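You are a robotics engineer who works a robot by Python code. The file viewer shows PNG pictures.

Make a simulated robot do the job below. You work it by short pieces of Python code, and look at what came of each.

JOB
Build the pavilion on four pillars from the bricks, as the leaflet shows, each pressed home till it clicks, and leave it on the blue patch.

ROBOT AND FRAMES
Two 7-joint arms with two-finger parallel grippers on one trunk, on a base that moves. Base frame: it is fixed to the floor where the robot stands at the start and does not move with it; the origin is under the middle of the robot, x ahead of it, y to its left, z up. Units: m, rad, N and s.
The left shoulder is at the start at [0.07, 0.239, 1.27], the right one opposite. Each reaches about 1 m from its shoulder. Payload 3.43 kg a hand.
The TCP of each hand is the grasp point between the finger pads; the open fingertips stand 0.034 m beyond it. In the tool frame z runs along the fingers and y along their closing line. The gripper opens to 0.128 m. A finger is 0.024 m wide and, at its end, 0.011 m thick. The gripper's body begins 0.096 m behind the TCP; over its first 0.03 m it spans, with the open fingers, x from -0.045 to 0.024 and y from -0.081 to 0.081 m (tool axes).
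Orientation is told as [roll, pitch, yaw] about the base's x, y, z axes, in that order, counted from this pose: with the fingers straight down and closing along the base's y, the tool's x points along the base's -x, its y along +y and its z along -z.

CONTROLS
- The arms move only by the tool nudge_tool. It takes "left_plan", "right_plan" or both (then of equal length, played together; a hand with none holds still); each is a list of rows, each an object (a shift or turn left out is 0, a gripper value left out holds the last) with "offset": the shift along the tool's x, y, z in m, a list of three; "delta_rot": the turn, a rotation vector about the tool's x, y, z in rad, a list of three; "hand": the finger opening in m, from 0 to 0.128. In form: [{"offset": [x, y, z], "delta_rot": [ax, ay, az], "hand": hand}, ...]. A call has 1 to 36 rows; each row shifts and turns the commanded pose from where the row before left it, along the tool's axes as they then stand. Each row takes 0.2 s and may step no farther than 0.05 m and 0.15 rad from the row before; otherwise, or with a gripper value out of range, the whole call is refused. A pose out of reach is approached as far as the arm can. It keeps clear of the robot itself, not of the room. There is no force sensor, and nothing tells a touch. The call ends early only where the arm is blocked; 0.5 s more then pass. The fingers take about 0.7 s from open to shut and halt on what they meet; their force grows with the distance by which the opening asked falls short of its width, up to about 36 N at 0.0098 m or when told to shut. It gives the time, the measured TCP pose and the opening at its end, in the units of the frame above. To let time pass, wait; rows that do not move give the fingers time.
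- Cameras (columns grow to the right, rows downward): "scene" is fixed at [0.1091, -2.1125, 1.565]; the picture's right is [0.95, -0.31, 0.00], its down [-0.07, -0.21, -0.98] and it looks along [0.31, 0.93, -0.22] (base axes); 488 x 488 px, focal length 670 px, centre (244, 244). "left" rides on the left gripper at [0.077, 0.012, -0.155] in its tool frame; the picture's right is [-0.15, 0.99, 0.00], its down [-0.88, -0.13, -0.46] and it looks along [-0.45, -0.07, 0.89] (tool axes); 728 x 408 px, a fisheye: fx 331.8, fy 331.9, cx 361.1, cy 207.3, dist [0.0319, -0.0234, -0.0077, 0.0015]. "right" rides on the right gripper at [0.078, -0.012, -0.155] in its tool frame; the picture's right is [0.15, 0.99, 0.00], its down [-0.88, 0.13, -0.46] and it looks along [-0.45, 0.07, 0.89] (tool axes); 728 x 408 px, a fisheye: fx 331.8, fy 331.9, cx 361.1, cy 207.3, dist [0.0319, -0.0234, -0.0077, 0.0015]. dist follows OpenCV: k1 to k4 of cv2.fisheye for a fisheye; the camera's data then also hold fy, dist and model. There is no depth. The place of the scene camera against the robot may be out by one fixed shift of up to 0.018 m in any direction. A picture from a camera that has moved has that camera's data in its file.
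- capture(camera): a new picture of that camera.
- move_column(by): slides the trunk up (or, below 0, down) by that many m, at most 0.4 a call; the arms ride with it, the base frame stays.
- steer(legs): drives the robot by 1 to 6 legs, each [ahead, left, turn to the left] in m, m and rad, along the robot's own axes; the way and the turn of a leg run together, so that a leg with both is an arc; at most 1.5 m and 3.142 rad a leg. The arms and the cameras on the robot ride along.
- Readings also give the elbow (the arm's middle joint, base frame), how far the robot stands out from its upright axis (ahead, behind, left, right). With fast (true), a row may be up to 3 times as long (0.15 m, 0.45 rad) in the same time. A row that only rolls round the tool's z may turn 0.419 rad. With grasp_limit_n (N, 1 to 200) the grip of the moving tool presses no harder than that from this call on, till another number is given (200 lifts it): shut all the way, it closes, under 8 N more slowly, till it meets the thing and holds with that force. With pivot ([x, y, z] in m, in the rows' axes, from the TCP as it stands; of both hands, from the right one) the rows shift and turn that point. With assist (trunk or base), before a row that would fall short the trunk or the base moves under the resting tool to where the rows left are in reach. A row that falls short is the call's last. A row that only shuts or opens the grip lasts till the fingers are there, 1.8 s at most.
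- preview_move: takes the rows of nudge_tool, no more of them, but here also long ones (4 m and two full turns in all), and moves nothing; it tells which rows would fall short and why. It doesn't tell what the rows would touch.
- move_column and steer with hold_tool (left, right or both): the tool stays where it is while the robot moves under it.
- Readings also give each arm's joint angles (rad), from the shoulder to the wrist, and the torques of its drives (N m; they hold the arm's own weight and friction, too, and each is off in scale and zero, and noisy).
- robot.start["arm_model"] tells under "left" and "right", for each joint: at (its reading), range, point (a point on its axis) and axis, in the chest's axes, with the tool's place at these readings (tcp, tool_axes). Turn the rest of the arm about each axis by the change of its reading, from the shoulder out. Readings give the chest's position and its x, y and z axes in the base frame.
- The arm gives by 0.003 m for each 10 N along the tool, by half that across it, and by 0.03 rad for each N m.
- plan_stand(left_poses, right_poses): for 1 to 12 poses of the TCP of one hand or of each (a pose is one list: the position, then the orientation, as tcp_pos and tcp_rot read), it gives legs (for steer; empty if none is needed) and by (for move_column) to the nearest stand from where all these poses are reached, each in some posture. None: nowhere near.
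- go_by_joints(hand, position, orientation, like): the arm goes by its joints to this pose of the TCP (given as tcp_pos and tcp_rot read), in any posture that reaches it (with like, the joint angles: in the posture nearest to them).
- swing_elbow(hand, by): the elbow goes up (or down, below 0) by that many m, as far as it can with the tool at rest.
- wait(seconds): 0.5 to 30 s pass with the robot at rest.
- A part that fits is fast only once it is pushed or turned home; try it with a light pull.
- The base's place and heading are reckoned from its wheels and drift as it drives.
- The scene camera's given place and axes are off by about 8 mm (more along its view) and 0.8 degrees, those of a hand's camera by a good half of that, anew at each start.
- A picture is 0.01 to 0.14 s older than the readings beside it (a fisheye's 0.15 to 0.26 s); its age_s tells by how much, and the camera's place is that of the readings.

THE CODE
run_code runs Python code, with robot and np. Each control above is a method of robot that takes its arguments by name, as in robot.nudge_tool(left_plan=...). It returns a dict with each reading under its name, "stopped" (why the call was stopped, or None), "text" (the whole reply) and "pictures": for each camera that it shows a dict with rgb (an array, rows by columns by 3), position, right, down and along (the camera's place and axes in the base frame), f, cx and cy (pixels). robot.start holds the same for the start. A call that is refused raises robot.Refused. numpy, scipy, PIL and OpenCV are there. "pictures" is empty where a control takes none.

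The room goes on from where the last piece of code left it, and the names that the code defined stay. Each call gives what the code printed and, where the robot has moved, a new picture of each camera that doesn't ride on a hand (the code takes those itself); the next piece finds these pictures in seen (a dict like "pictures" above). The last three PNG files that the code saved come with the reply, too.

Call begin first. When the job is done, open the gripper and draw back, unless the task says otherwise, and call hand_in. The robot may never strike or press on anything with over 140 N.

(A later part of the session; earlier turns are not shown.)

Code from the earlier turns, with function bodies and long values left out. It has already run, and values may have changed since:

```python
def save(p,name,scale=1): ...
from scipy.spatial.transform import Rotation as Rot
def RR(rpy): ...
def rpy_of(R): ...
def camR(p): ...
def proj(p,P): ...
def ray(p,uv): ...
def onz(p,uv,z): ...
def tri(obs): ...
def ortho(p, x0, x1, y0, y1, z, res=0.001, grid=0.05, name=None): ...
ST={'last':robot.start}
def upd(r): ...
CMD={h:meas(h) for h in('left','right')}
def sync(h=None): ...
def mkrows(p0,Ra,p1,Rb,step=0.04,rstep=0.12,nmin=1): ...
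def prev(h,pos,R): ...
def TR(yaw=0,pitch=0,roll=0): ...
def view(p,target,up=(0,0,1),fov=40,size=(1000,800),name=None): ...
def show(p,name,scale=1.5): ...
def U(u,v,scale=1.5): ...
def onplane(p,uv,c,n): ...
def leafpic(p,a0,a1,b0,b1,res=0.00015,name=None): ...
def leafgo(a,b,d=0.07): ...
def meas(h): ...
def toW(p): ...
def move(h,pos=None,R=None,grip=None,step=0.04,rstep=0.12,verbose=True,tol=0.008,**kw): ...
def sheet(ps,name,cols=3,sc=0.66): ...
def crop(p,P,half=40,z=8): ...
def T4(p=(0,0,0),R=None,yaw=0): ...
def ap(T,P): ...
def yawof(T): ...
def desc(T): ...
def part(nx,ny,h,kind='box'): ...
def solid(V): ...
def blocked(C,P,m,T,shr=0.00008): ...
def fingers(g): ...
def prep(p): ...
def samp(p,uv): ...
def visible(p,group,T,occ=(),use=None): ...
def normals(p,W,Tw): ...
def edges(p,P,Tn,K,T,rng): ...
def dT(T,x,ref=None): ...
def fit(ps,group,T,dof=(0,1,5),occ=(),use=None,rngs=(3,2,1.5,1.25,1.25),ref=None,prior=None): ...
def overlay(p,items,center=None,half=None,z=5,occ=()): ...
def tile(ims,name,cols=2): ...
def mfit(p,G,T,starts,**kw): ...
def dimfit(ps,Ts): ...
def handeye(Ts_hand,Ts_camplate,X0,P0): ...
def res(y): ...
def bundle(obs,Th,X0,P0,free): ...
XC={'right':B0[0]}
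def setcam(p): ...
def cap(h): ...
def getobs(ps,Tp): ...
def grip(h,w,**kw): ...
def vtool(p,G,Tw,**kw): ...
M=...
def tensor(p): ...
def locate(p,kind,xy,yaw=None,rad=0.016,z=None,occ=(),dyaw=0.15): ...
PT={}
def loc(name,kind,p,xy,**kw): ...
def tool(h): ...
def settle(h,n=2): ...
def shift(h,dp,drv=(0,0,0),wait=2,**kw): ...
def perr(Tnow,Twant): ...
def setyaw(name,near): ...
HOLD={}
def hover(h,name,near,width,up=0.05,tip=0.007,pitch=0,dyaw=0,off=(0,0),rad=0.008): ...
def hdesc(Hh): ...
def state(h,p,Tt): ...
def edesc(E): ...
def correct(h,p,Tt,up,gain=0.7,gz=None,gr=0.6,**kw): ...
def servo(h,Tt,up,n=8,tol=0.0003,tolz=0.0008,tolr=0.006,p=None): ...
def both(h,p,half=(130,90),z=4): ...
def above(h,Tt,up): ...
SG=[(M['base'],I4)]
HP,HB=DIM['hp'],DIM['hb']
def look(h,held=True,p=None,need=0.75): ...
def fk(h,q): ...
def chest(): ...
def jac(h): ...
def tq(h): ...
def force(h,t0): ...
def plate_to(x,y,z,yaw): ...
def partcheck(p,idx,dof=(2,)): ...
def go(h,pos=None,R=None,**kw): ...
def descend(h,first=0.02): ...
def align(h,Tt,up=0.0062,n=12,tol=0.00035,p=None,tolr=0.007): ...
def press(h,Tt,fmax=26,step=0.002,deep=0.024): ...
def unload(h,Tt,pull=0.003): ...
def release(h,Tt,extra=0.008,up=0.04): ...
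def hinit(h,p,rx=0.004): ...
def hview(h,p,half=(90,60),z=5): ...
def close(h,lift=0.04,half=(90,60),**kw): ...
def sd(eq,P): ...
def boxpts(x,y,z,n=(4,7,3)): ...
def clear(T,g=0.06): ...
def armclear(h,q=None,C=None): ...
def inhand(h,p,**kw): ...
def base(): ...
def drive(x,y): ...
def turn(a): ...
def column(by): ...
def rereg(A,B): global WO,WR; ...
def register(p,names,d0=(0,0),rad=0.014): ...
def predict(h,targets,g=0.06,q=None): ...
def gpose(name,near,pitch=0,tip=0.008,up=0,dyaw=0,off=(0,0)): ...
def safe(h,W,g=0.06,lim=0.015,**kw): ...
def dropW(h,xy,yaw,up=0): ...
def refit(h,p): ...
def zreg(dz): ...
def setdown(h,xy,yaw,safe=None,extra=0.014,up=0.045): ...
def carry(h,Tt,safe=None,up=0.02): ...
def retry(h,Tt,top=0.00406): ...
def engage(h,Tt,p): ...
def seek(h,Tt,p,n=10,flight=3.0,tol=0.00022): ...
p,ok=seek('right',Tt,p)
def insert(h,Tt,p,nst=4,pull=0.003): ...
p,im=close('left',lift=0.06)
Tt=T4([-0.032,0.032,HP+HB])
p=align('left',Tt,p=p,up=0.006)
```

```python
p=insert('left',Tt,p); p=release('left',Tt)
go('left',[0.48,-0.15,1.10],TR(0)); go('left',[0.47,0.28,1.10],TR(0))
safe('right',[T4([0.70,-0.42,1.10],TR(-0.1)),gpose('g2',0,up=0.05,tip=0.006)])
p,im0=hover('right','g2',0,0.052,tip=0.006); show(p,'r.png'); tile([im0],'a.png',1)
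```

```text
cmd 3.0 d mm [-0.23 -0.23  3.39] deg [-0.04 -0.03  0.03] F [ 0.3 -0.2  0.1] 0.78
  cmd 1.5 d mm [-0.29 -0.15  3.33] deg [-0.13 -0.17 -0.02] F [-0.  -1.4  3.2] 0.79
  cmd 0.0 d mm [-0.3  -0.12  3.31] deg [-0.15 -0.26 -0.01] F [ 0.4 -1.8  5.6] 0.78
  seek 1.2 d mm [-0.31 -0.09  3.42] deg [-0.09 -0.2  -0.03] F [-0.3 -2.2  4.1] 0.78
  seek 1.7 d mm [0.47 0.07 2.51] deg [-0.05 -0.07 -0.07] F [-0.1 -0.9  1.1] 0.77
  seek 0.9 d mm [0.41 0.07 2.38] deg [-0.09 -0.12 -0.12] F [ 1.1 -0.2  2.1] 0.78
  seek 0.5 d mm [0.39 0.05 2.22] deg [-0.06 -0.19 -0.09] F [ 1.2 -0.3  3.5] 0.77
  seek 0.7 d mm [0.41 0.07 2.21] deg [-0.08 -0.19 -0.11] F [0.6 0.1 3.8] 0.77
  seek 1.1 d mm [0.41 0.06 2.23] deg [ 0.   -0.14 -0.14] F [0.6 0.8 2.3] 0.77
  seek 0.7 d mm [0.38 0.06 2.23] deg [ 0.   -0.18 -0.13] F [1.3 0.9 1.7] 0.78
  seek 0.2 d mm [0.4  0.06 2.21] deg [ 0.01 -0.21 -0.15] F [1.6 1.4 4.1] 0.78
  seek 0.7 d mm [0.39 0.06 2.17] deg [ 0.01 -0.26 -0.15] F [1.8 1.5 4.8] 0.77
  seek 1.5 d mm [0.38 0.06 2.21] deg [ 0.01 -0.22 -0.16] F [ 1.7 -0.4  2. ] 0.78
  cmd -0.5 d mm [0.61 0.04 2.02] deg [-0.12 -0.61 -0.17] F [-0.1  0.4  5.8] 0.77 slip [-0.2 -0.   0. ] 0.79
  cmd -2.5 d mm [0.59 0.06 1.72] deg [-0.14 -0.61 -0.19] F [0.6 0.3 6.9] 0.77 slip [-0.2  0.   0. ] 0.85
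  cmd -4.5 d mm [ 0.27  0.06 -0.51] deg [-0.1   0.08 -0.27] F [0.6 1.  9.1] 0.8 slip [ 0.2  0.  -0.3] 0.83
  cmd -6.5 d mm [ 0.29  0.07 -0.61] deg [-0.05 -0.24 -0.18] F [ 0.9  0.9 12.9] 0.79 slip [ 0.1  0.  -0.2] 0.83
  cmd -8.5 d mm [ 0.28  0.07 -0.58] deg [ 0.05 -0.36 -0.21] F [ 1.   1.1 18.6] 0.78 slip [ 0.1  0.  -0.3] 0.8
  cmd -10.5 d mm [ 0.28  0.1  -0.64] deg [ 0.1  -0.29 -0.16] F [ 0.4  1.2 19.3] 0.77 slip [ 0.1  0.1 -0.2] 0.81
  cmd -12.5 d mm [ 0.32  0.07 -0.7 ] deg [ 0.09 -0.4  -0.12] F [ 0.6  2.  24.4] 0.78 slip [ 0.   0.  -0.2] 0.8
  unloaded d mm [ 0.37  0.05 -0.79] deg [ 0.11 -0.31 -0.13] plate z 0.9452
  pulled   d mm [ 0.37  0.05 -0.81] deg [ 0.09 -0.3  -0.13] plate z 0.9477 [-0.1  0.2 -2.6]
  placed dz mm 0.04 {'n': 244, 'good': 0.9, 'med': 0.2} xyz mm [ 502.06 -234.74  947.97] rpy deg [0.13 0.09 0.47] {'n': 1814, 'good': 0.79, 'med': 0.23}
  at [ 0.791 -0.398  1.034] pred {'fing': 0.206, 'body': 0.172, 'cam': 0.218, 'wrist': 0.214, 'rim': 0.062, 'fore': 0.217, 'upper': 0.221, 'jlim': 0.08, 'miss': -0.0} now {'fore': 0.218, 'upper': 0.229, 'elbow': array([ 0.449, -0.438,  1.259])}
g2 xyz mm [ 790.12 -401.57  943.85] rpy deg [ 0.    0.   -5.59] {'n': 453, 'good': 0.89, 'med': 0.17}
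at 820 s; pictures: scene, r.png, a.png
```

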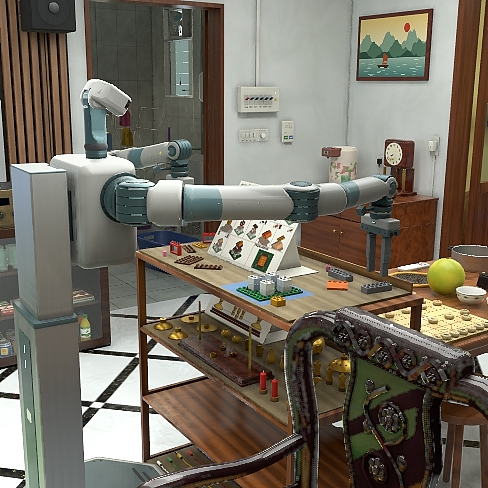

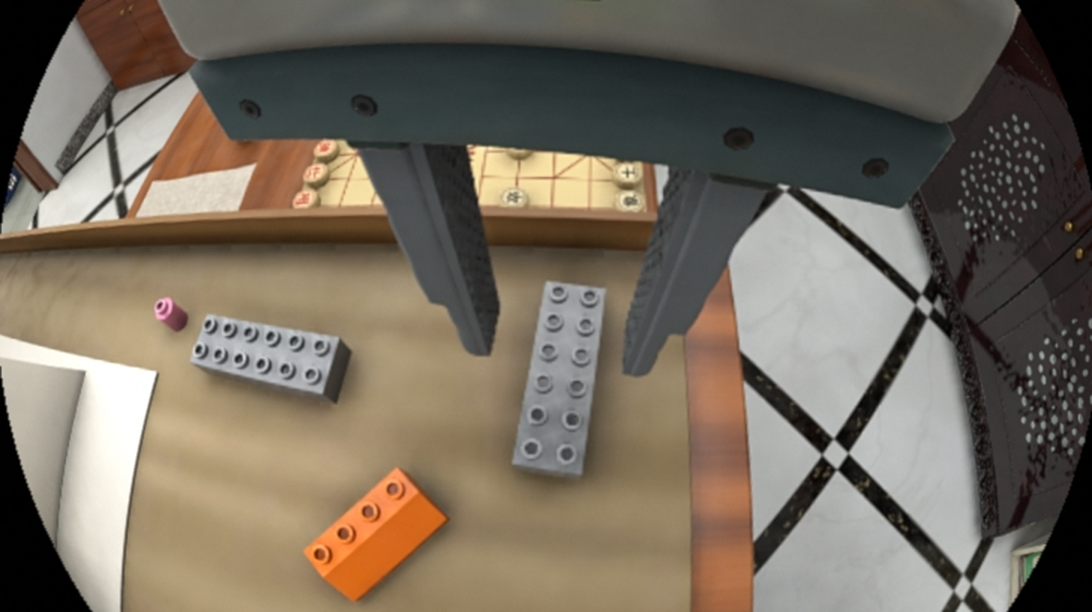

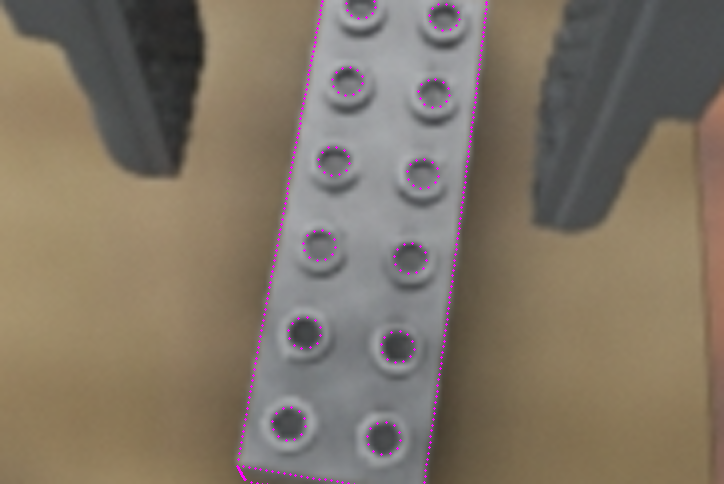

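```python
def seek(h,Tt,p,n=10,flight=3.0,tol=0.00022):
    H=HOLD[h]; zc=state(h,p,Tt)[2,3]
    for k in range(n):
        E=state(h,p,Tt); F=force(h,H['t0']); rv=Rot.from_matrix(E[:3,:3]).as_rotvec()
        yawerr=0 if H['kind']=='round' else rv[2]; arm=np.abs(M[H['kind']]['st'][:,:2]).max()
        if np.abs(E[:2,3]).max()<tol and abs(yawerr)*arm<tol*1.3 and F[2]>1.5: return p,True
        if (E[2,3]<min(zc-0.0007,0.0034) or E[2,3]<0.0024) and np.abs(E[:2,3]).max()<0.0007: return p,True
        d=-p['TS'][:3,:3]@Tt[:3,:3]@np.r_[E[:2,3]*0.7,0]; dz=np.clip((F[2]-flight)/2200,-0.001,0.008)
        shift(h,np.r_[d[:2],dz],[0,0,-yawerr*0.6 if abs(yawerr)*arm>tol*0.7 else 0]); p=look(h)
        print('  seek',round((CMD[h][0][2]-H['z0'])*1000,1),edesc(state(h,p,Tt)),'F',np.round(force(h,H['t0']),1),p['info']['good'])
    return p,np.abs(state(h,p,Tt)[:2,3]).max()<0.0005
T,i=locate(p,'b62',PT['g1'][1][:2,3],yaw=yawof(PT['g1'][1]),rad=0.008); PT['g1']=('b62',T)
T,i=locate(p,'slope',PT['s1'][1][:2,3],yaw=yawof(PT['s1'][1]),rad=0.008); PT['s1']=('slope',T)
HOLD['right']['Gr'][2,3]-=0.003
p=descend('right'); p,im=close('right',half=(70,110))
Tt=T4([0,-0.032,HP+2*HB])
p=carry('right',Tt,safe=1.07,up=0.015)
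p=align('right',Tt,p=p,up=0.0062,tolr=0.004); tile([im,both('right',p,half=(120,110))],'a.png',2)
```

```text
down err mm [ 0.3 -0.4 -0.5] [-0.1 -0.1 -0. ] {'n': 445, 'good': 0.87, 'med': 0.21}
  shut 0.0308 xyz mm [-0.17 -0.15 36.83] rot deg [-0.27 -0.06 -0.13] {'n': 357, 'good': 0.83, 'med': 0.2} z over mat 0.6
  lifted 0.0308 xyz mm [-0.2  -0.13 36.88] rot deg [-0.27 -0.18 -0.15] {'n': 357, 'good': 0.76, 'med': 0.2}
  (corrected [3.  0.9 0.4] [ 0.002  0.004 -0.007] )
  carried xyz mm [-0.27 -0.16 36.95] rot deg [-0.17 -0.05 -0.1 ] {'n': 356, 'good': 0.83, 'med': 0.19} moved px 0.32 d mm [ 0.92 -0.49 14.56] deg [-0.   -0.29 -0.11] {'n': 1552, 'good': 0.77, 'med': 0.18}
  aligned 5 d mm [ 0.14 -0.26  5.3 ] deg [-0.01 -0.13 -0.08] {'n': 1512, 'good': 0.79, 'med': 0.19}
at 839 s; pictures: scene, a.png
```

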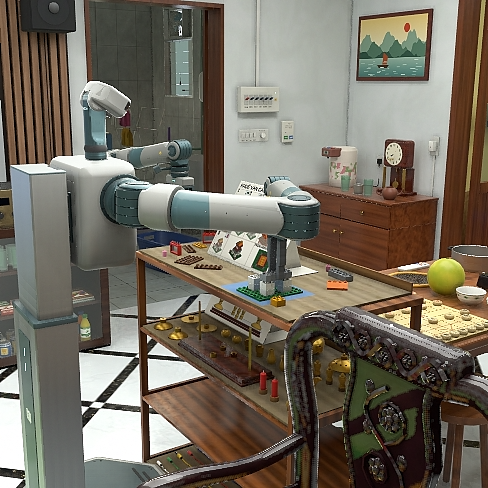

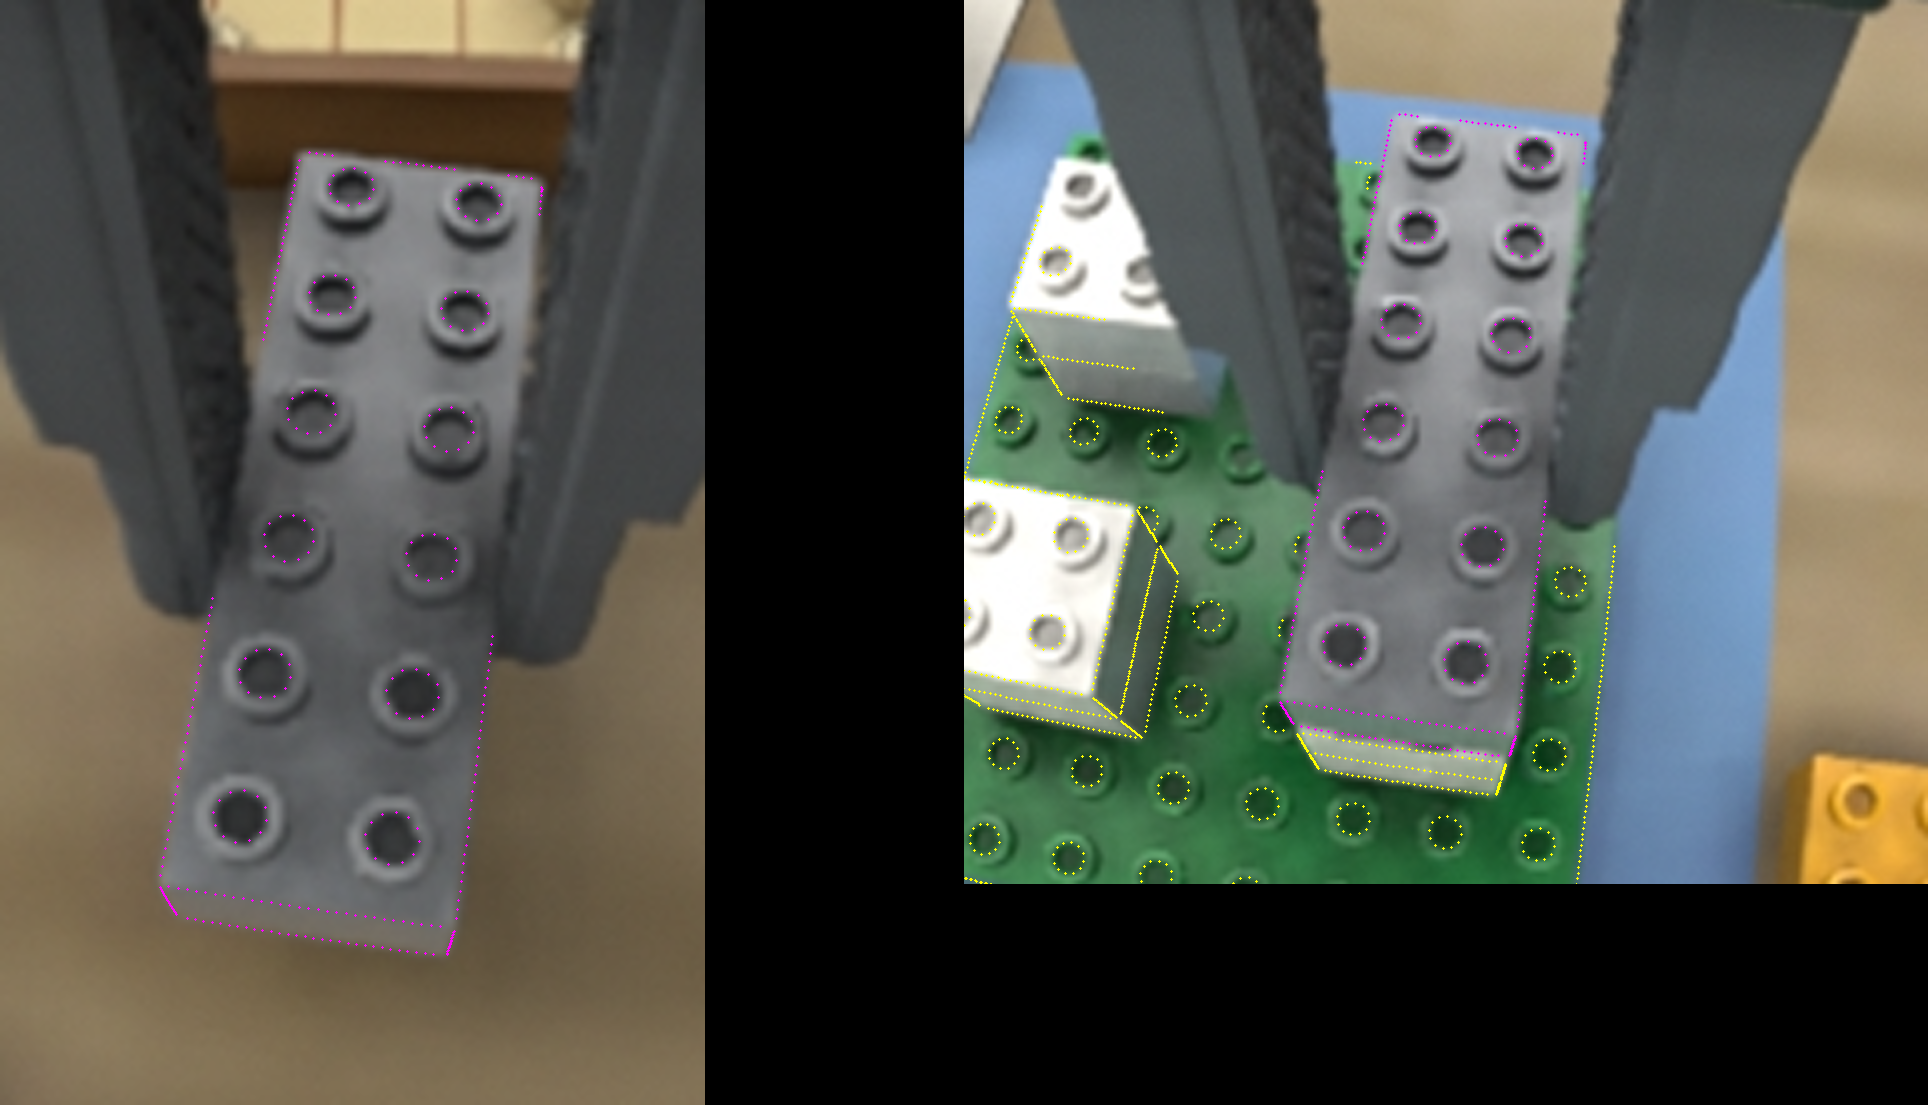

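```python
p=insert('right',Tt,p,nst=8); tile([both('right',p,half=(120,110))],'a.png',1)
```

```text
cmd 3.3 d mm [-0.15  0.28  4.05] deg [ 0.01 -0.16 -0.1 ] F [1.3 0.  0.5] 0.78
  cmd 1.8 d mm [ 0.17 -0.1   3.25] deg [ 0.09 -0.2  -0.1 ] F [-0.7  1.5  3.7] 0.78
  cmd -1.2 d mm [ 0.26 -0.08  2.91] deg [ 0.18 -0.18 -0.06] F [ 0.5 -0.2  8.6] 0.79 slip [-0.1  0.   0. ] 0.83
  cmd -4.2 d mm [ 0.21 -0.03  2.74] deg [ 0.11 -0.2  -0.03] F [-0.4 -1.1 15.3] 0.78 slip [-0.   0.  -0.1] 0.84
  cmd -7.2 d mm [ 0.34 -0.    2.31] deg [ 0.07 -0.23 -0.01] F [-1.5 -1.7 22.5] 0.8 slip [-0.1  0.   0.1] 0.85
  cmd -10.2 d mm [ 0.27 -0.03 -0.4 ] deg [ 0.09 -0.27 -0.04] F [-1.  -1.5 21.1] 0.79 slip [-0.1  0.   0. ] 0.86
  cmd -13.2 d mm [ 0.29 -0.03 -0.42] deg [ 0.09 -0.23 -0.03] F [-2.1 -2.3 28.9] 0.8 slip [-0.1  0.  -0. ] 0.85
  cmd -16.2 d mm [ 0.28 -0.02 -0.4 ] deg [ 0.1  -0.25 -0.03] F [-2.1 -3.2 32.6] 0.79 slip [-0.1  0.   0. ] 0.85
  cmd -19.2 d mm [ 0.31 -0.07 -0.51] deg [ 0.01 -0.33 -0.03] F [-2.7 -3.3 38.8] 0.79 slip [-0.1 -0.  -0.1] 0.88
  unloaded d mm [ 0.31 -0.1  -1.67] deg [-0.17 -0.7  -0.2 ] plate z 0.9456
  pulled   d mm [ 0.3  -0.07 -1.67] deg [-0.19 -0.73 -0.21] plate z 0.9494 [-0.1  0.2 -0.9]
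at 848 s; pictures: scene, a.png
```

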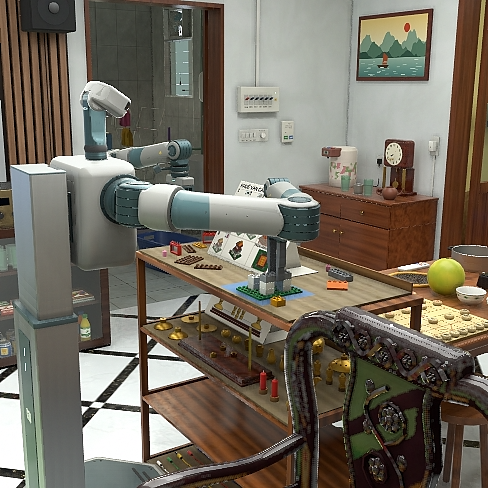

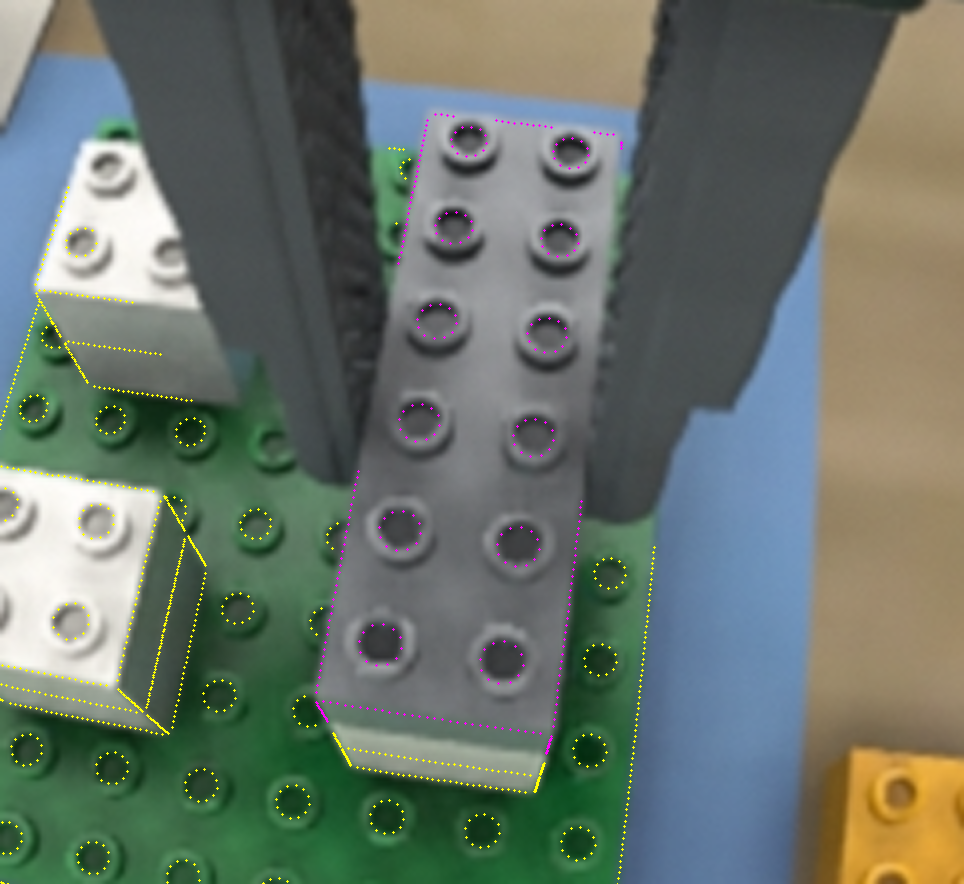

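```python
p=release('right',Tt); print([(edesc(a),b) for a,b in[partcheck(p,len(SG)-1,(2,4))]])
go('right',[0.62,-0.33,1.10],TR(-1.2))
for pit in(0,0.1): print(predict('right',[T4([0.78,-0.30,1.06],TR(-1.64,pit)),gpose('g1',-1.6,pit,up=0.05,tip=0.003),gpose('g1',-1.6,pit,tip=0.003)],0.052))
```

```text
placed dz mm -0.02 {'n': 450, 'good': 0.9, 'med': 0.19} xyz mm [ 501.42 -235.54  947.05] rpy deg [-0.13  0.22  0.73] {'n': 2155, 'good': 0.79, 'med': 0.21}
[('d mm [-0.  0.  0.] deg [-0.   -0.05 -0.  ]', {'n': 450, 'good': 0.9, 'med': 0.19})]
({'fing': 0.077, 'body': 0.06, 'cam': 0.013, 'wrist': 0.052, 'rim': 0.034, 'fore': 0.055, 'upper': 0.172, 'jlim': 0.29, 'miss': -0.0}, array([ 1.5 ,  0.36, -1.54,  0.87, -1.63,  1.54, -1.  ]), array([ 0.477, -0.367,  1.23 ]))
({'fing': 0.08, 'body': 0.074, 'cam': 0.013, 'wrist': 0.071, 'rim': 0.035, 'fore': 0.082, 'upper': 0.184, 'jlim': 0.29, 'miss': -0.0}, array([ 1.49,  0.4 , -1.5 ,  0.88, -1.57,  1.5 , -1.03]), array([ 0.471, -0.385,  1.225]))
at 854 s; pictures: scene
```

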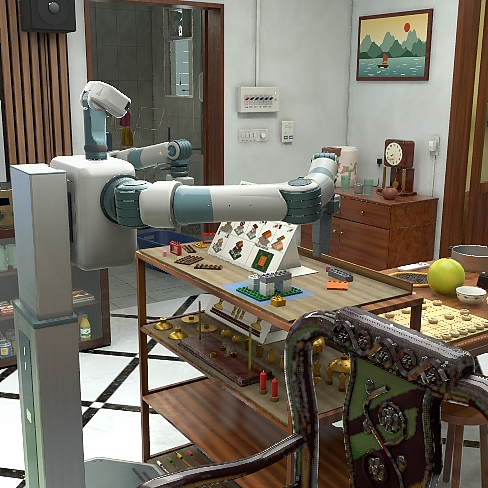

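```python
safe('right',[T4([0.78,-0.31,1.05],TR(-1.64)),gpose('g1',-1.6,up=0.035,tip=0.003)],g=0.052,lim=0.01,grip=0.052)
p,im0=hover('right','g1',-1.6,0.052,tip=0.003,up=0.035); print(clear(p['Ttool'],0.052))
T,i=locate(p,'round',PT['k1'][1][:2,3],rad=0.008); print(desc(T),i); PT['k1']=('round',T)
p=descend('right'); p,im=close('right',half=(70,110),lift=0.035)
go('right',CMD['right'][0]+[-0.01,-0.10,0.005],step=0.02)
Tt=T4([0,0.032,HP+2*HB])
go('right',[0.60,-0.33,1.085],TR(-0.6),step=0.025)
p=carry('right',Tt,safe=1.085,up=0.015)
p=align('right',Tt,p=p,up=0.0062,tolr=0.004); tile([im,both('right',p,half=(120,110))],'a.png',2)
```

```text
(corrected [-3.1  2.2 -0.1] [ 0.003 -0.005  0.005] )
  at [ 0.788 -0.236  1.016] pred {'fing': 0.077, 'body': 0.06, 'cam': 0.016, 'wrist': 0.052, 'rim': 0.037, 'fore': 0.055, 'upper': 0.181, 'jlim': 0.29, 'miss': -0.0} now {'fore': 0.054, 'upper': 0.182, 'elbow': array([ 0.475, -0.376,  1.247])}
g1 xyz mm [ 788.2  -234.98  943.85] rpy deg [  0.     0.   -94.55] {'n': 450, 'good': 0.85, 'med': 0.2}
{'fing': 0.076, 'body': 0.06, 'cam': 0.016, 'wrist': 0.052, 'rim': 0.036}
xyz mm [ 808.84 -147.05  943.85] rpy deg [0. 0. 0.] {'n': 69, 'good': 0.74, 'med': 0.22}
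  down err mm [ 0.3  0.2 -0.8] [ 0.1  0.2 -0.1] {'n': 446, 'good': 0.84, 'med': 0.2}
  shut 0.0307 xyz mm [-0.13 -0.14 37.61] rot deg [-0.3   0.1   0.15] {'n': 359, 'good': 0.84, 'med': 0.2} z over mat -0.5
  lifted 0.0307 xyz mm [-0.19 -0.12 37.73] rot deg [-0.29  0.03  0.1 ] {'n': 360, 'good': 0.81, 'med': 0.18}
  (corrected [ 2.9 -0.2  1.5] [-0.004  0.004 -0.001] )
  carried xyz mm [-0.23 -0.16 37.54] rot deg [-0.28  0.22  0.09] {'n': 358, 'good': 0.82, 'med': 0.21} moved px 0.37 d mm [-0.3   0.51 14.8 ] deg [ 0.03 -0.41 -0.15] {'n': 1665, 'good': 0.82, 'med': 0.18}
  aligned 5 d mm [-0.24  0.28  6.29] deg [-0.1  -0.03  0.21] {'n': 1619, 'good': 0.81, 'med': 0.18}
at 881 s; pictures: scene, a.png
```

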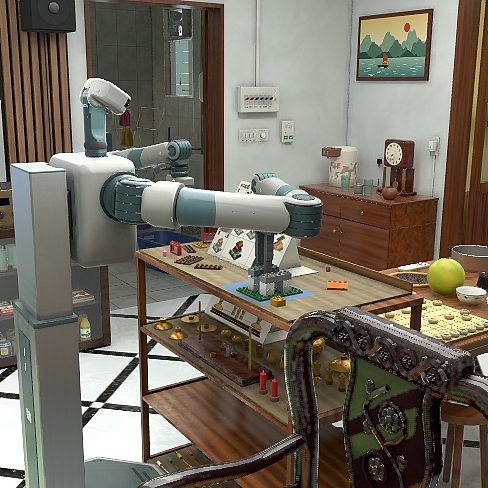

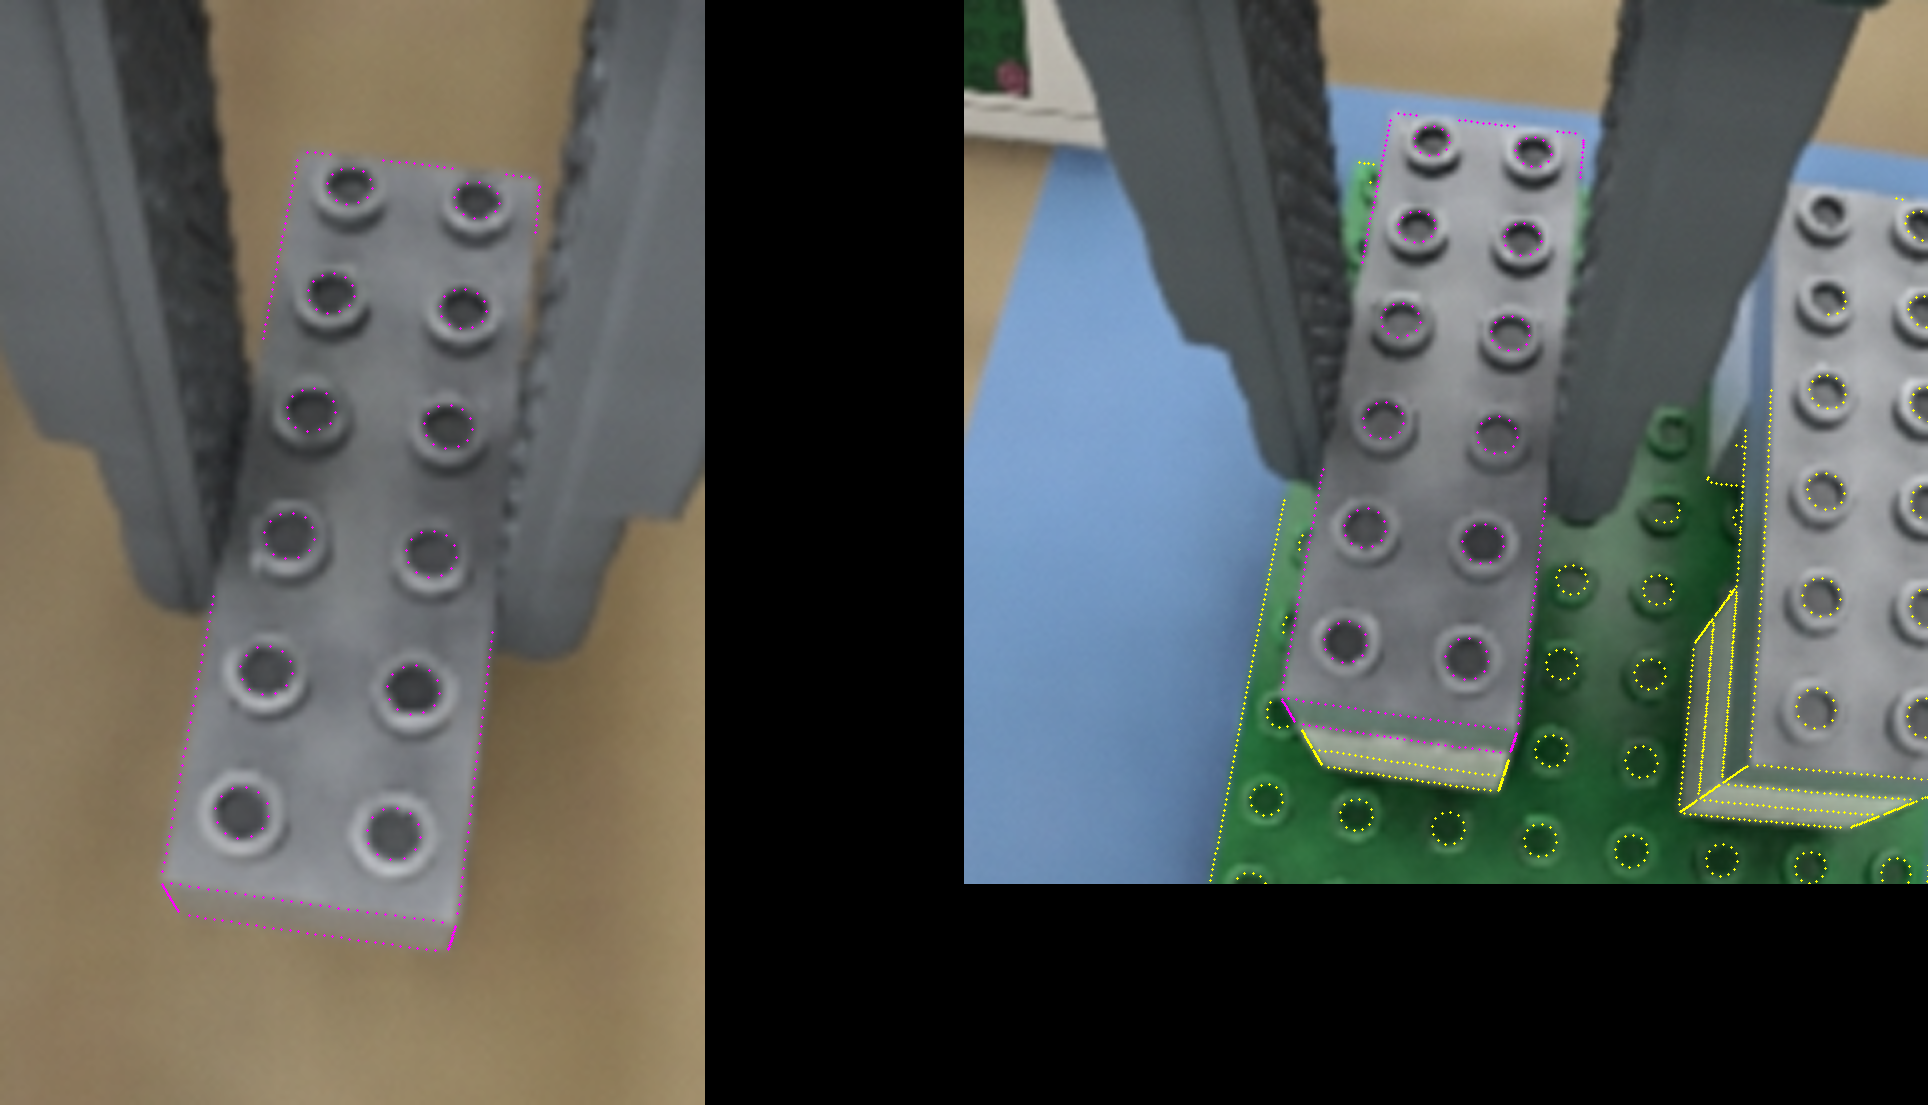

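```python
def insert(h,Tt,p,nst=4,pull=0.003,fmax=None):
    H=HOLD[h]; p,ok=engage(h,Tt,p)
    for tr in range(3):
        p,ok=seek(h,Tt,p,tol=0.00028)
        if not ok: raise RuntimeError('not centred')
        p,E=press(h,Tt,fmax=fmax or min(2.8*nst+11,28),step=0.002 if nst<=4 else 0.0025)
        if E[2,3]<0.0014: return unload(h,Tt,pull)
        zc=state(h,p,Tt)[2,3]; print('  stuck at',zc)
        shift(h,[0,0,H['z0']+zc-0.0025-CMD[h][0][2]],step=0.004); p=look(h)
        if tr==0 and zc>0.003: l=H['H'][:3,3]-XC[h][:3,3]; dz=np.clip(zc-0.00406,-0.0012,0.0012); H['H'][:3,3]+=l/l[2]*dz; H['z0']+=dz
        else: raise RuntimeError('not home')
p=insert('right',Tt,p,nst=8); p=release('right',Tt); print([(edesc(a),b) for a,b in[partcheck(p,len(SG)-1,(2,4))]])
go('right',[0.50,-0.30,1.13],TR(0)); go('right',[0.55,-0.52,1.22],TR(-0.3))
go('left',[0.48,0.14,1.08],TR(0.8))
p,im0=hover('left','pa',0.8,0.112,tip=0.0008); tile([im0],'a.png',1); show(p,'l.png')
```

```text
cmd 4.3 d mm [-0.08  0.32  5.12] deg [-0.1  -0.02  0.21] F [-0.1 -0.7  1. ] 0.8
  cmd 2.8 d mm [-0.02 -0.04  3.63] deg [-0.06 -0.05  0.22] F [-0.6  0.4  2.4] 0.8
  cmd 1.3 d mm [-0.06  0.13  3.5 ] deg [-0.09 -0.18 -0.06] F [ 0.1 -0.7  3.7] 0.81
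  cmd -1.2 d mm [-0.07  0.14  3.47] deg [ 0.01 -0.14 -0.  ] F [-0.6 -1.3 11. ] 0.84 slip [-0.   0.  -0.2] 0.86
  cmd -3.7 d mm [0.02 0.13 3.02] deg [-0.02 -0.14 -0.03] F [-1.1 -1.7 14.5] 0.81 slip [-0.1  0.  -0.1] 0.86
  cmd -6.2 d mm [0.03 0.12 2.79] deg [-0.09 -0.25 -0.04] F [-1.5 -2.3 19.5] 0.8 slip [-0.1 -0.  -0.1] 0.86
  cmd -8.7 d mm [0.06 0.13 0.03] deg [ 0.06 -0.29 -0.02] F [-1.7 -1.3 20.5] 0.82 slip [-0.1  0.  -0.1] 0.86
  cmd -11.2 d mm [0.01 0.14 0.05] deg [ 0.02 -0.29 -0.01] F [-0.6 -1.1 24.3] 0.81 slip [-0.1  0.  -0.1] 0.85
  cmd -13.7 d mm [0.02 0.14 0.07] deg [-0.   -0.3  -0.04] F [-1.  -1.7 30.7] 0.82 slip [-0.1 -0.  -0.1] 0.85
  unloaded d mm [-0.04  0.11 -0.05] deg [-0.03 -0.37 -0.04] plate z 0.9446
  pulled   d mm [-0.05  0.12 -0.04] deg [-0.09 -0.35 -0.04] plate z 0.947 [-0.2 -0.5 -1.7]
  placed dz mm 0.12 {'n': 450, 'good': 0.9, 'med': 0.18} xyz mm [ 502.78 -234.62  943.87] rpy deg [0.01 0.24 0.92] {'n': 2231, 'good': 0.83, 'med': 0.18}
[('d mm [ 0.   -0.    0.22] deg [ 0.   -0.15  0.  ]', {'n': 450, 'good': 0.9, 'med': 0.17})]
  (corrected [-3.  -1.1  0.1] [ 0.001 -0.002  0.005] )
pa xyz mm [479.2   99.27 943.85] rpy deg [ 0.    0.   47.82] {'n': 494, 'good': 0.76, 'med': 0.23}
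at 904 s; pictures: scene, a.png, l.png
```

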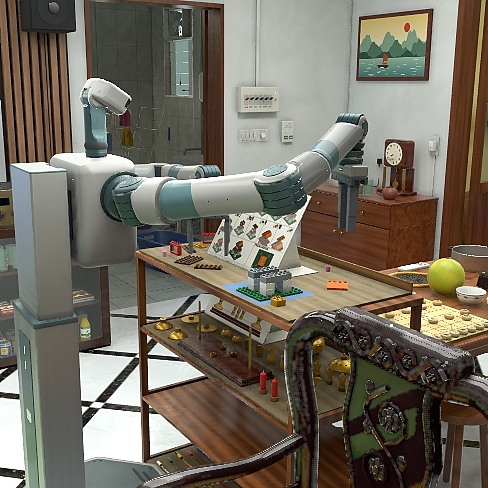

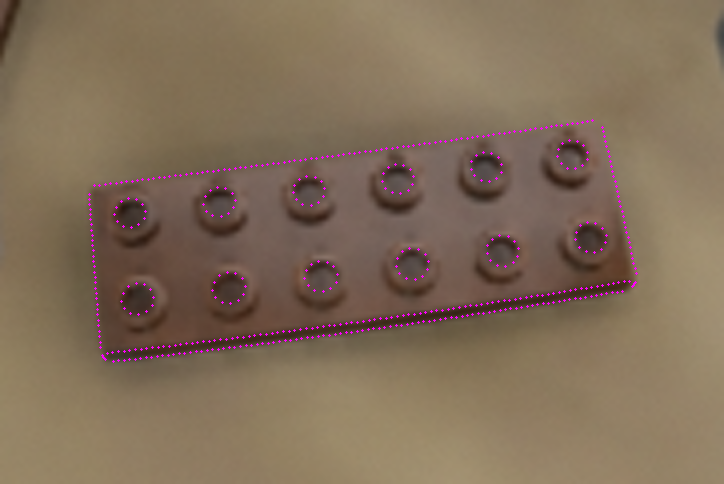

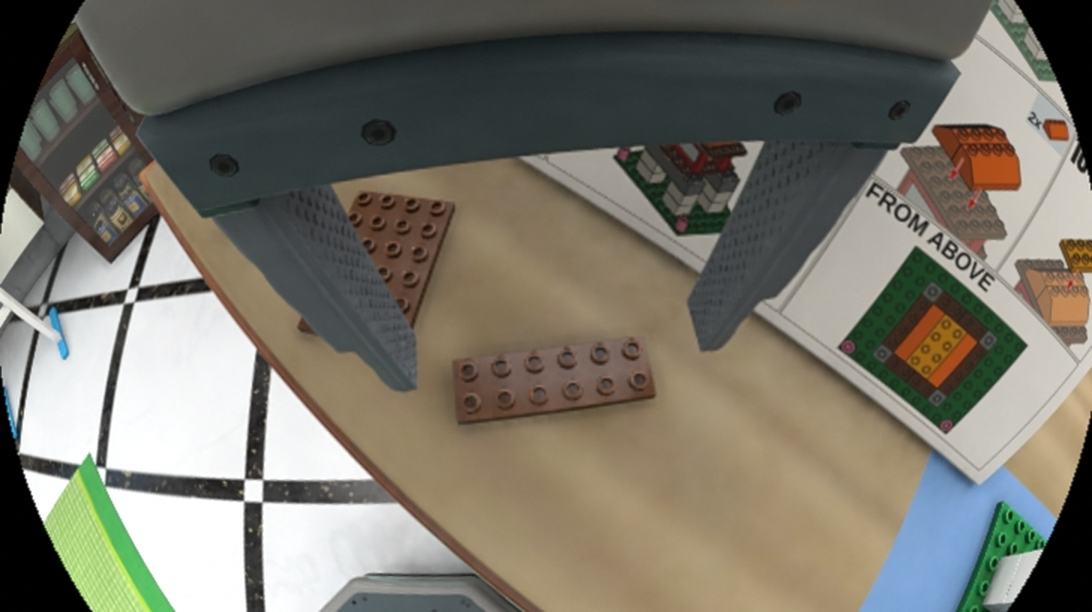

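```python
p=descend('left'); p,im=close('left',half=(110,60),lift=0.02)
Tt=T4([0.016,0,HP+3*HB])
p=carry('left',Tt,safe=1.075,up=0.015)
p=align('left',Tt,p=p,up=0.0062,tolr=0.004); tile([im,both('left',p,half=(140,100))],'a.png',1); print(ST['last']['left_joint angles'])
```

```text
down err mm [-0.1  0.7 -0.3] [-0.  -0.   0.2] {'n': 494, 'good': 0.78, 'med': 0.24, 'dz': np.float64(-1.6)}
  shut 0.0946 xyz mm [-1.06  0.06 35.68] rot deg [ 0.07 -0.09  0.2 ] {'n': 435, 'good': 0.76, 'med': 0.26} z over mat -1.3
  lifted 0.0946 xyz mm [-1.05  0.06 35.6 ] rot deg [0.07 0.   0.22] {'n': 435, 'good': 0.69, 'med': 0.25}
  carried xyz mm [-1.01  0.2  37.32] rot deg [-0.02  0.58  0.03] {'n': 435, 'good': 0.82, 'med': 0.24} moved px 1.61 d mm [ 0.6  -1.57 15.14] deg [-0.17 -0.74  0.21] {'n': 2174, 'good': 0.7, 'med': 0.27}
Traceback (most recent call last):
  File "code90", line 4, in <module>
    p=carry('left',Tt,safe=1.075,up=0.015)
  File "code79", line 13, in carry
    if d>0.8: tile([both(h,p)],'a.png',1); raise RuntimeError('part moved in hand')
                                           ^^^^^^^^^^^^^^^^^^^^^^^^^^^^^^^^^^^^^^^^
RuntimeError: part moved in hand
at 918 s; pictures: scene, a.png
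```

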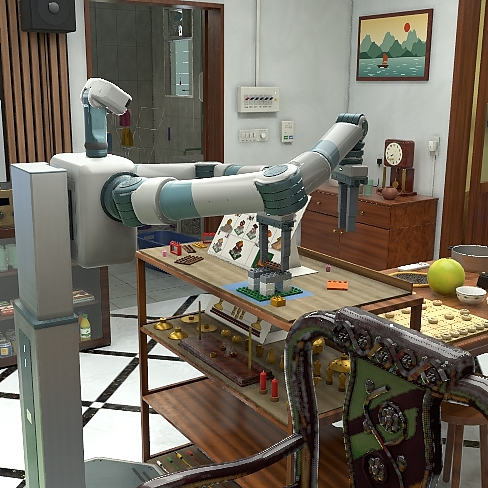

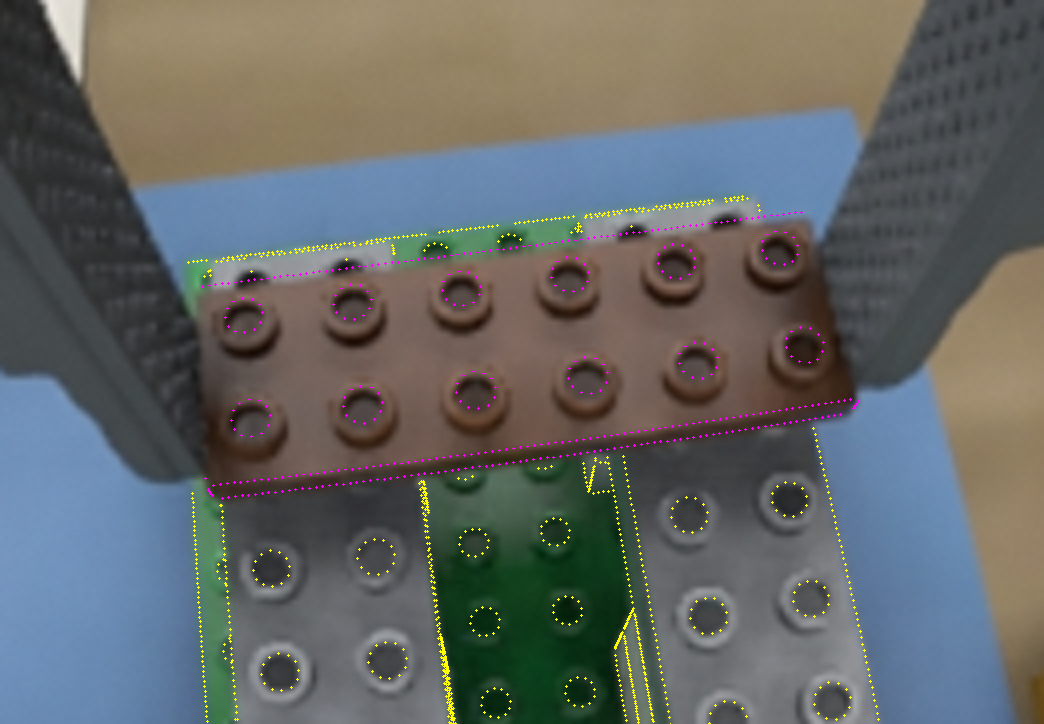

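```python
def hupdate(h,p):
    H=HOLD[h]
    for _ in range(2): H['H'],i=inhand(h,p,prior=(0.01,0.002,0.01,0.01,0.05,0.02))
    print('  in hand now',hdesc(H['H']),i); return i
p=look('left'); hupdate('left',p)
p=align('left',Tt,p=p,up=0.0062,tolr=0.005); hupdate('left',p); print(edesc(state('left',p,Tt))); tile([both('left',p,half=(140,100))],'a.png',1); print(ST['last']['left_joint angles'],p['grip'])
```

```text
in hand now xyz mm [-1.04  0.2  37.4 ] rot deg [-0.07  0.59  0.01] {'n': 435, 'good': 0.79, 'med': 0.23}
  aligned 4 d mm [ 0.21 -0.35  5.89] deg [-0.19 -0.   -0.03] {'n': 2147, 'good': 0.75, 'med': 0.23}
  in hand now xyz mm [-0.9   0.25 37.04] rot deg [-0.09  0.47  0.  ] {'n': 436, 'good': 0.75, 'med': 0.22}
d mm [ 0.06 -0.3   6.24] deg [-0.21 -0.12 -0.04]
[1.55, -0.229, -1.468, 1.34, -1.627, 1.667, -1.546] 0.0946
at 921 s; pictures: scene, a.png
```

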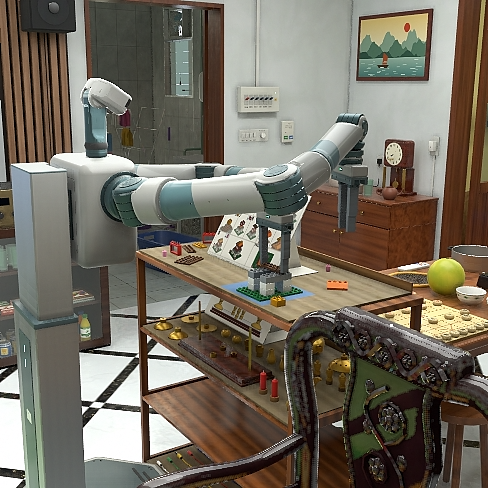

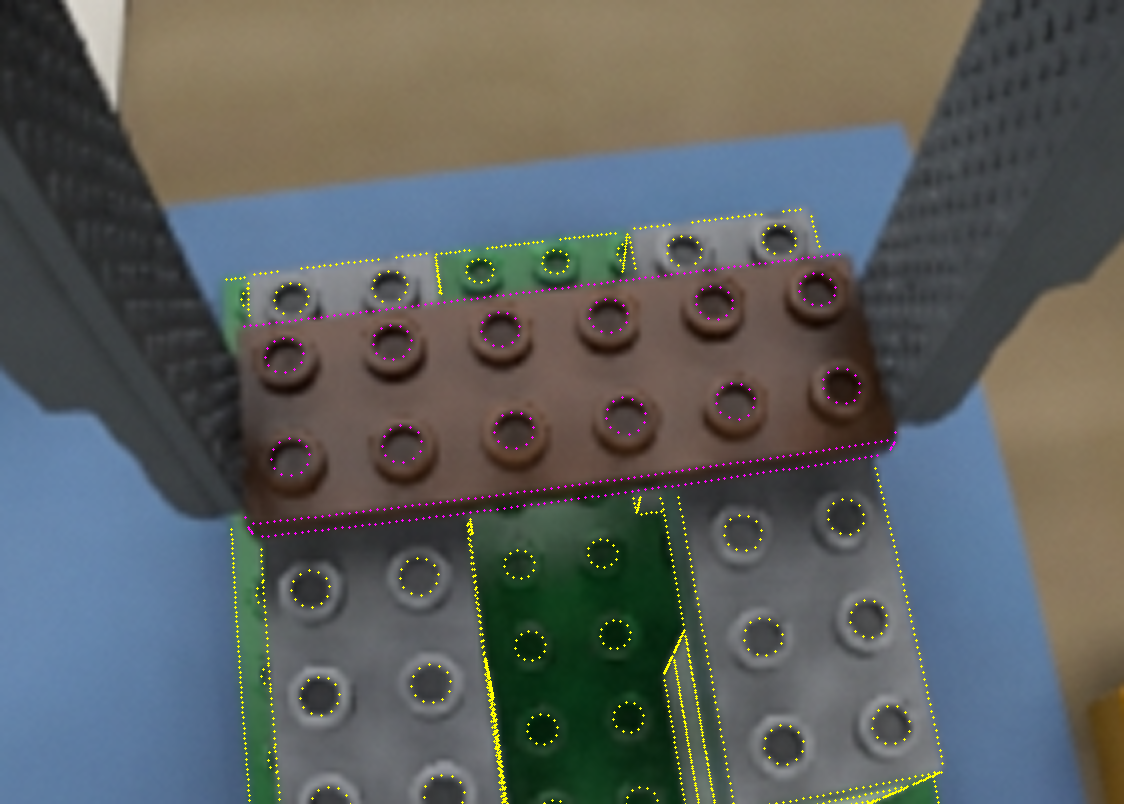

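```python
p=insert('left',Tt,p,nst=8,pull=0.002); tile([both('left',p,half=(140,100))],'a.png',1)
```

```text
cmd 4.2 d mm [-0.3  -0.4   4.61] deg [-0.17 -0.12  0.  ] F [-0.1 -0.2 -0.3] 0.74
  cmd 2.7 d mm [0.22 0.09 3.48] deg [-0.17 -0.1  -0.17] F [-1.   0.6  2. ] 0.76
  cmd 1.2 d mm [0.2  0.07 3.23] deg [-0.21 -0.21 -0.16] F [0.5 0.1 4.6] 0.76
  cmd -1.3 d mm [0.16 0.08 2.97] deg [-0.29 -0.21 -0.15] F [0.3 0.7 9.2] 0.76 slip [ 0. -0.  0.] 0.84
  cmd -3.8 d mm [0.16 0.06 2.75] deg [-0.31 -0.22 -0.16] F [ 0.4  0.9 16.1] 0.76 slip [ 0. -0.  0.] 0.84
  cmd -6.3 d mm [0.2  0.05 2.07] deg [-0.42 -0.45 -0.19] F [ 0.6  1.6 15.9] 0.77 slip [ 0.  0. -0.] 0.85
  cmd -8.8 d mm [ 0.29  0.02 -0.27] deg [-0.26 -0.49 -0.18] F [ 0.7  1.2 19.7] 0.76 slip [-0.1 -0.   0.1] 0.88
  cmd -11.3 d mm [ 0.3   0.01 -0.31] deg [-0.13 -0.58 -0.18] F [ 0.5  1.8 25.1] 0.74 slip [-0.1 -0.   0. ] 0.89
  cmd -13.8 d mm [ 0.36  0.03 -0.44] deg [-0.13 -0.57 -0.16] F [ 0.8  1.9 28.1] 0.76 slip [-0.1 -0.   0.1] 0.87
  unloaded d mm [ 0.26  0.03 -0.39] deg [-0.21 -0.27 -0.16] plate z 0.9439
  pulled   d mm [ 0.25  0.01 -0.4 ] deg [-0.21 -0.27 -0.18] plate z 0.9457 [ 0.3  0.1 -2.2]
at 930 s; pictures: scene, a.png
```

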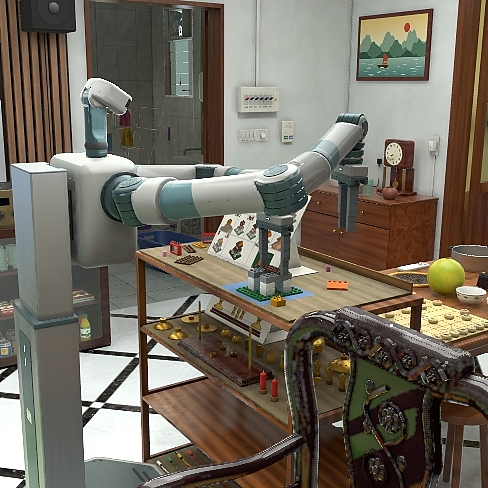

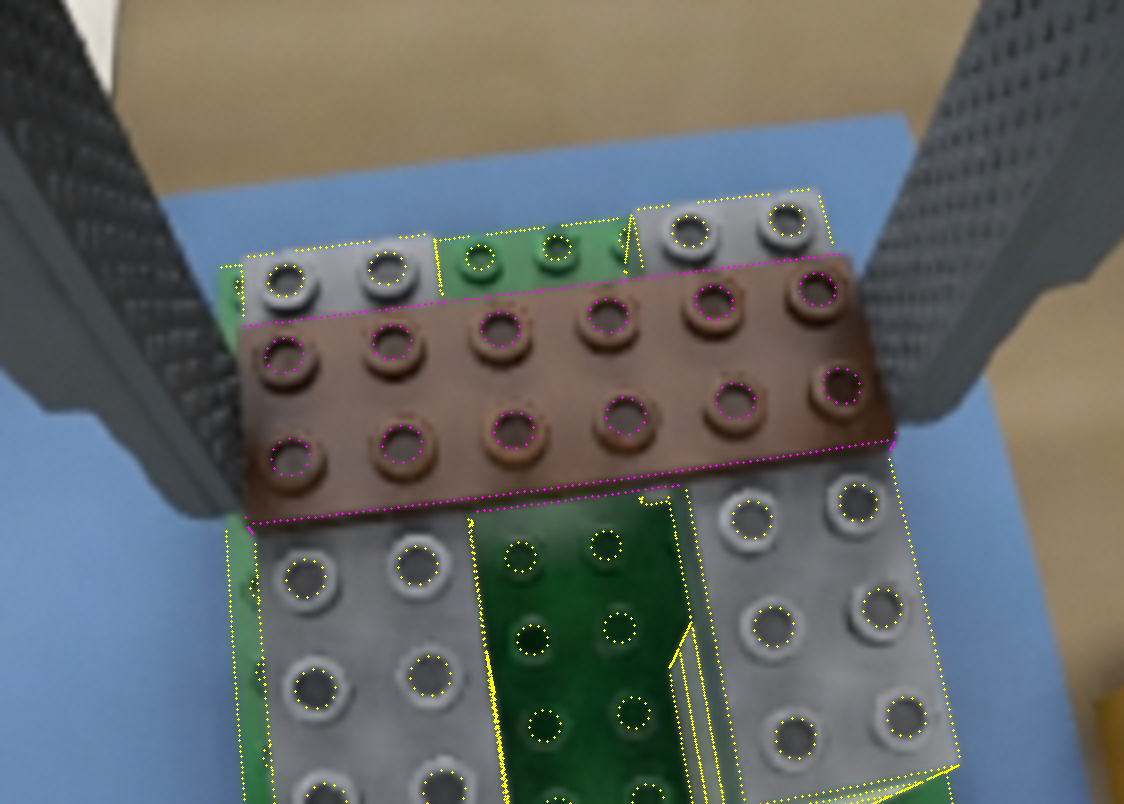

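```python
p=release('left',Tt); print([(edesc(a),b) for a,b in[partcheck(p,len(SG)-1,(2,3,4))]])
safe('left',[T4([0.48,-0.1,1.10],TR(0)),T4([0.52,0.36,1.08],TR(-0.2))],g=0.11)
p,im0=hover('left','pb',0,0.112,tip=0.0,up=0.055)
p=descend('left'); p,im=close('left',half=(110,60),lift=0.01); tile([im0,im],'a.png',1)
```

```text
placed dz mm 0.23 {'n': 494, 'good': 0.86, 'med': 0.2} xyz mm [ 501.6  -233.81  946.26] rpy deg [0.22 0.16 1.16] {'n': 2953, 'good': 0.76, 'med': 0.24}
[('d mm [0.   0.   0.09] deg [ 0.01  0.38 -0.  ]', {'n': 494, 'good': 0.87, 'med': 0.19})]
  at [0.52 0.36 1.08] pred {'fing': 0.081, 'body': 0.11, 'cam': 0.196, 'wrist': 0.147, 'rim': 0.31, 'fore': 0.168, 'upper': 0.163, 'jlim': 0.2, 'miss': -0.0} now {'fore': 0.192, 'upper': 0.334, 'elbow': array([0.291, 0.608, 1.26 ])}
pb xyz mm [547.01 364.38 943.85] rpy deg [  0.     0.   -14.14] {'n': 494, 'good': 0.74, 'med': 0.24}
  down err mm [-0.  -0.  -1.4] [-0.1  0.2 -0.2] {'n': 494, 'good': 0.79, 'med': 0.22, 'dz': np.float64(-0.6)}
  shut 0.0945 xyz mm [ 0.08  0.18 34.93] rot deg [ 0.1  -0.03 -0.17] {'n': 437, 'good': 0.75, 'med': 0.23} z over mat -0.1
  lifted 0.0945 xyz mm [ 0.13  0.18 34.87] rot deg [ 0.09  0.12 -0.15] {'n': 437, 'good': 0.64, 'med': 0.22}
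at 949 s; pictures: scene, a.png
```

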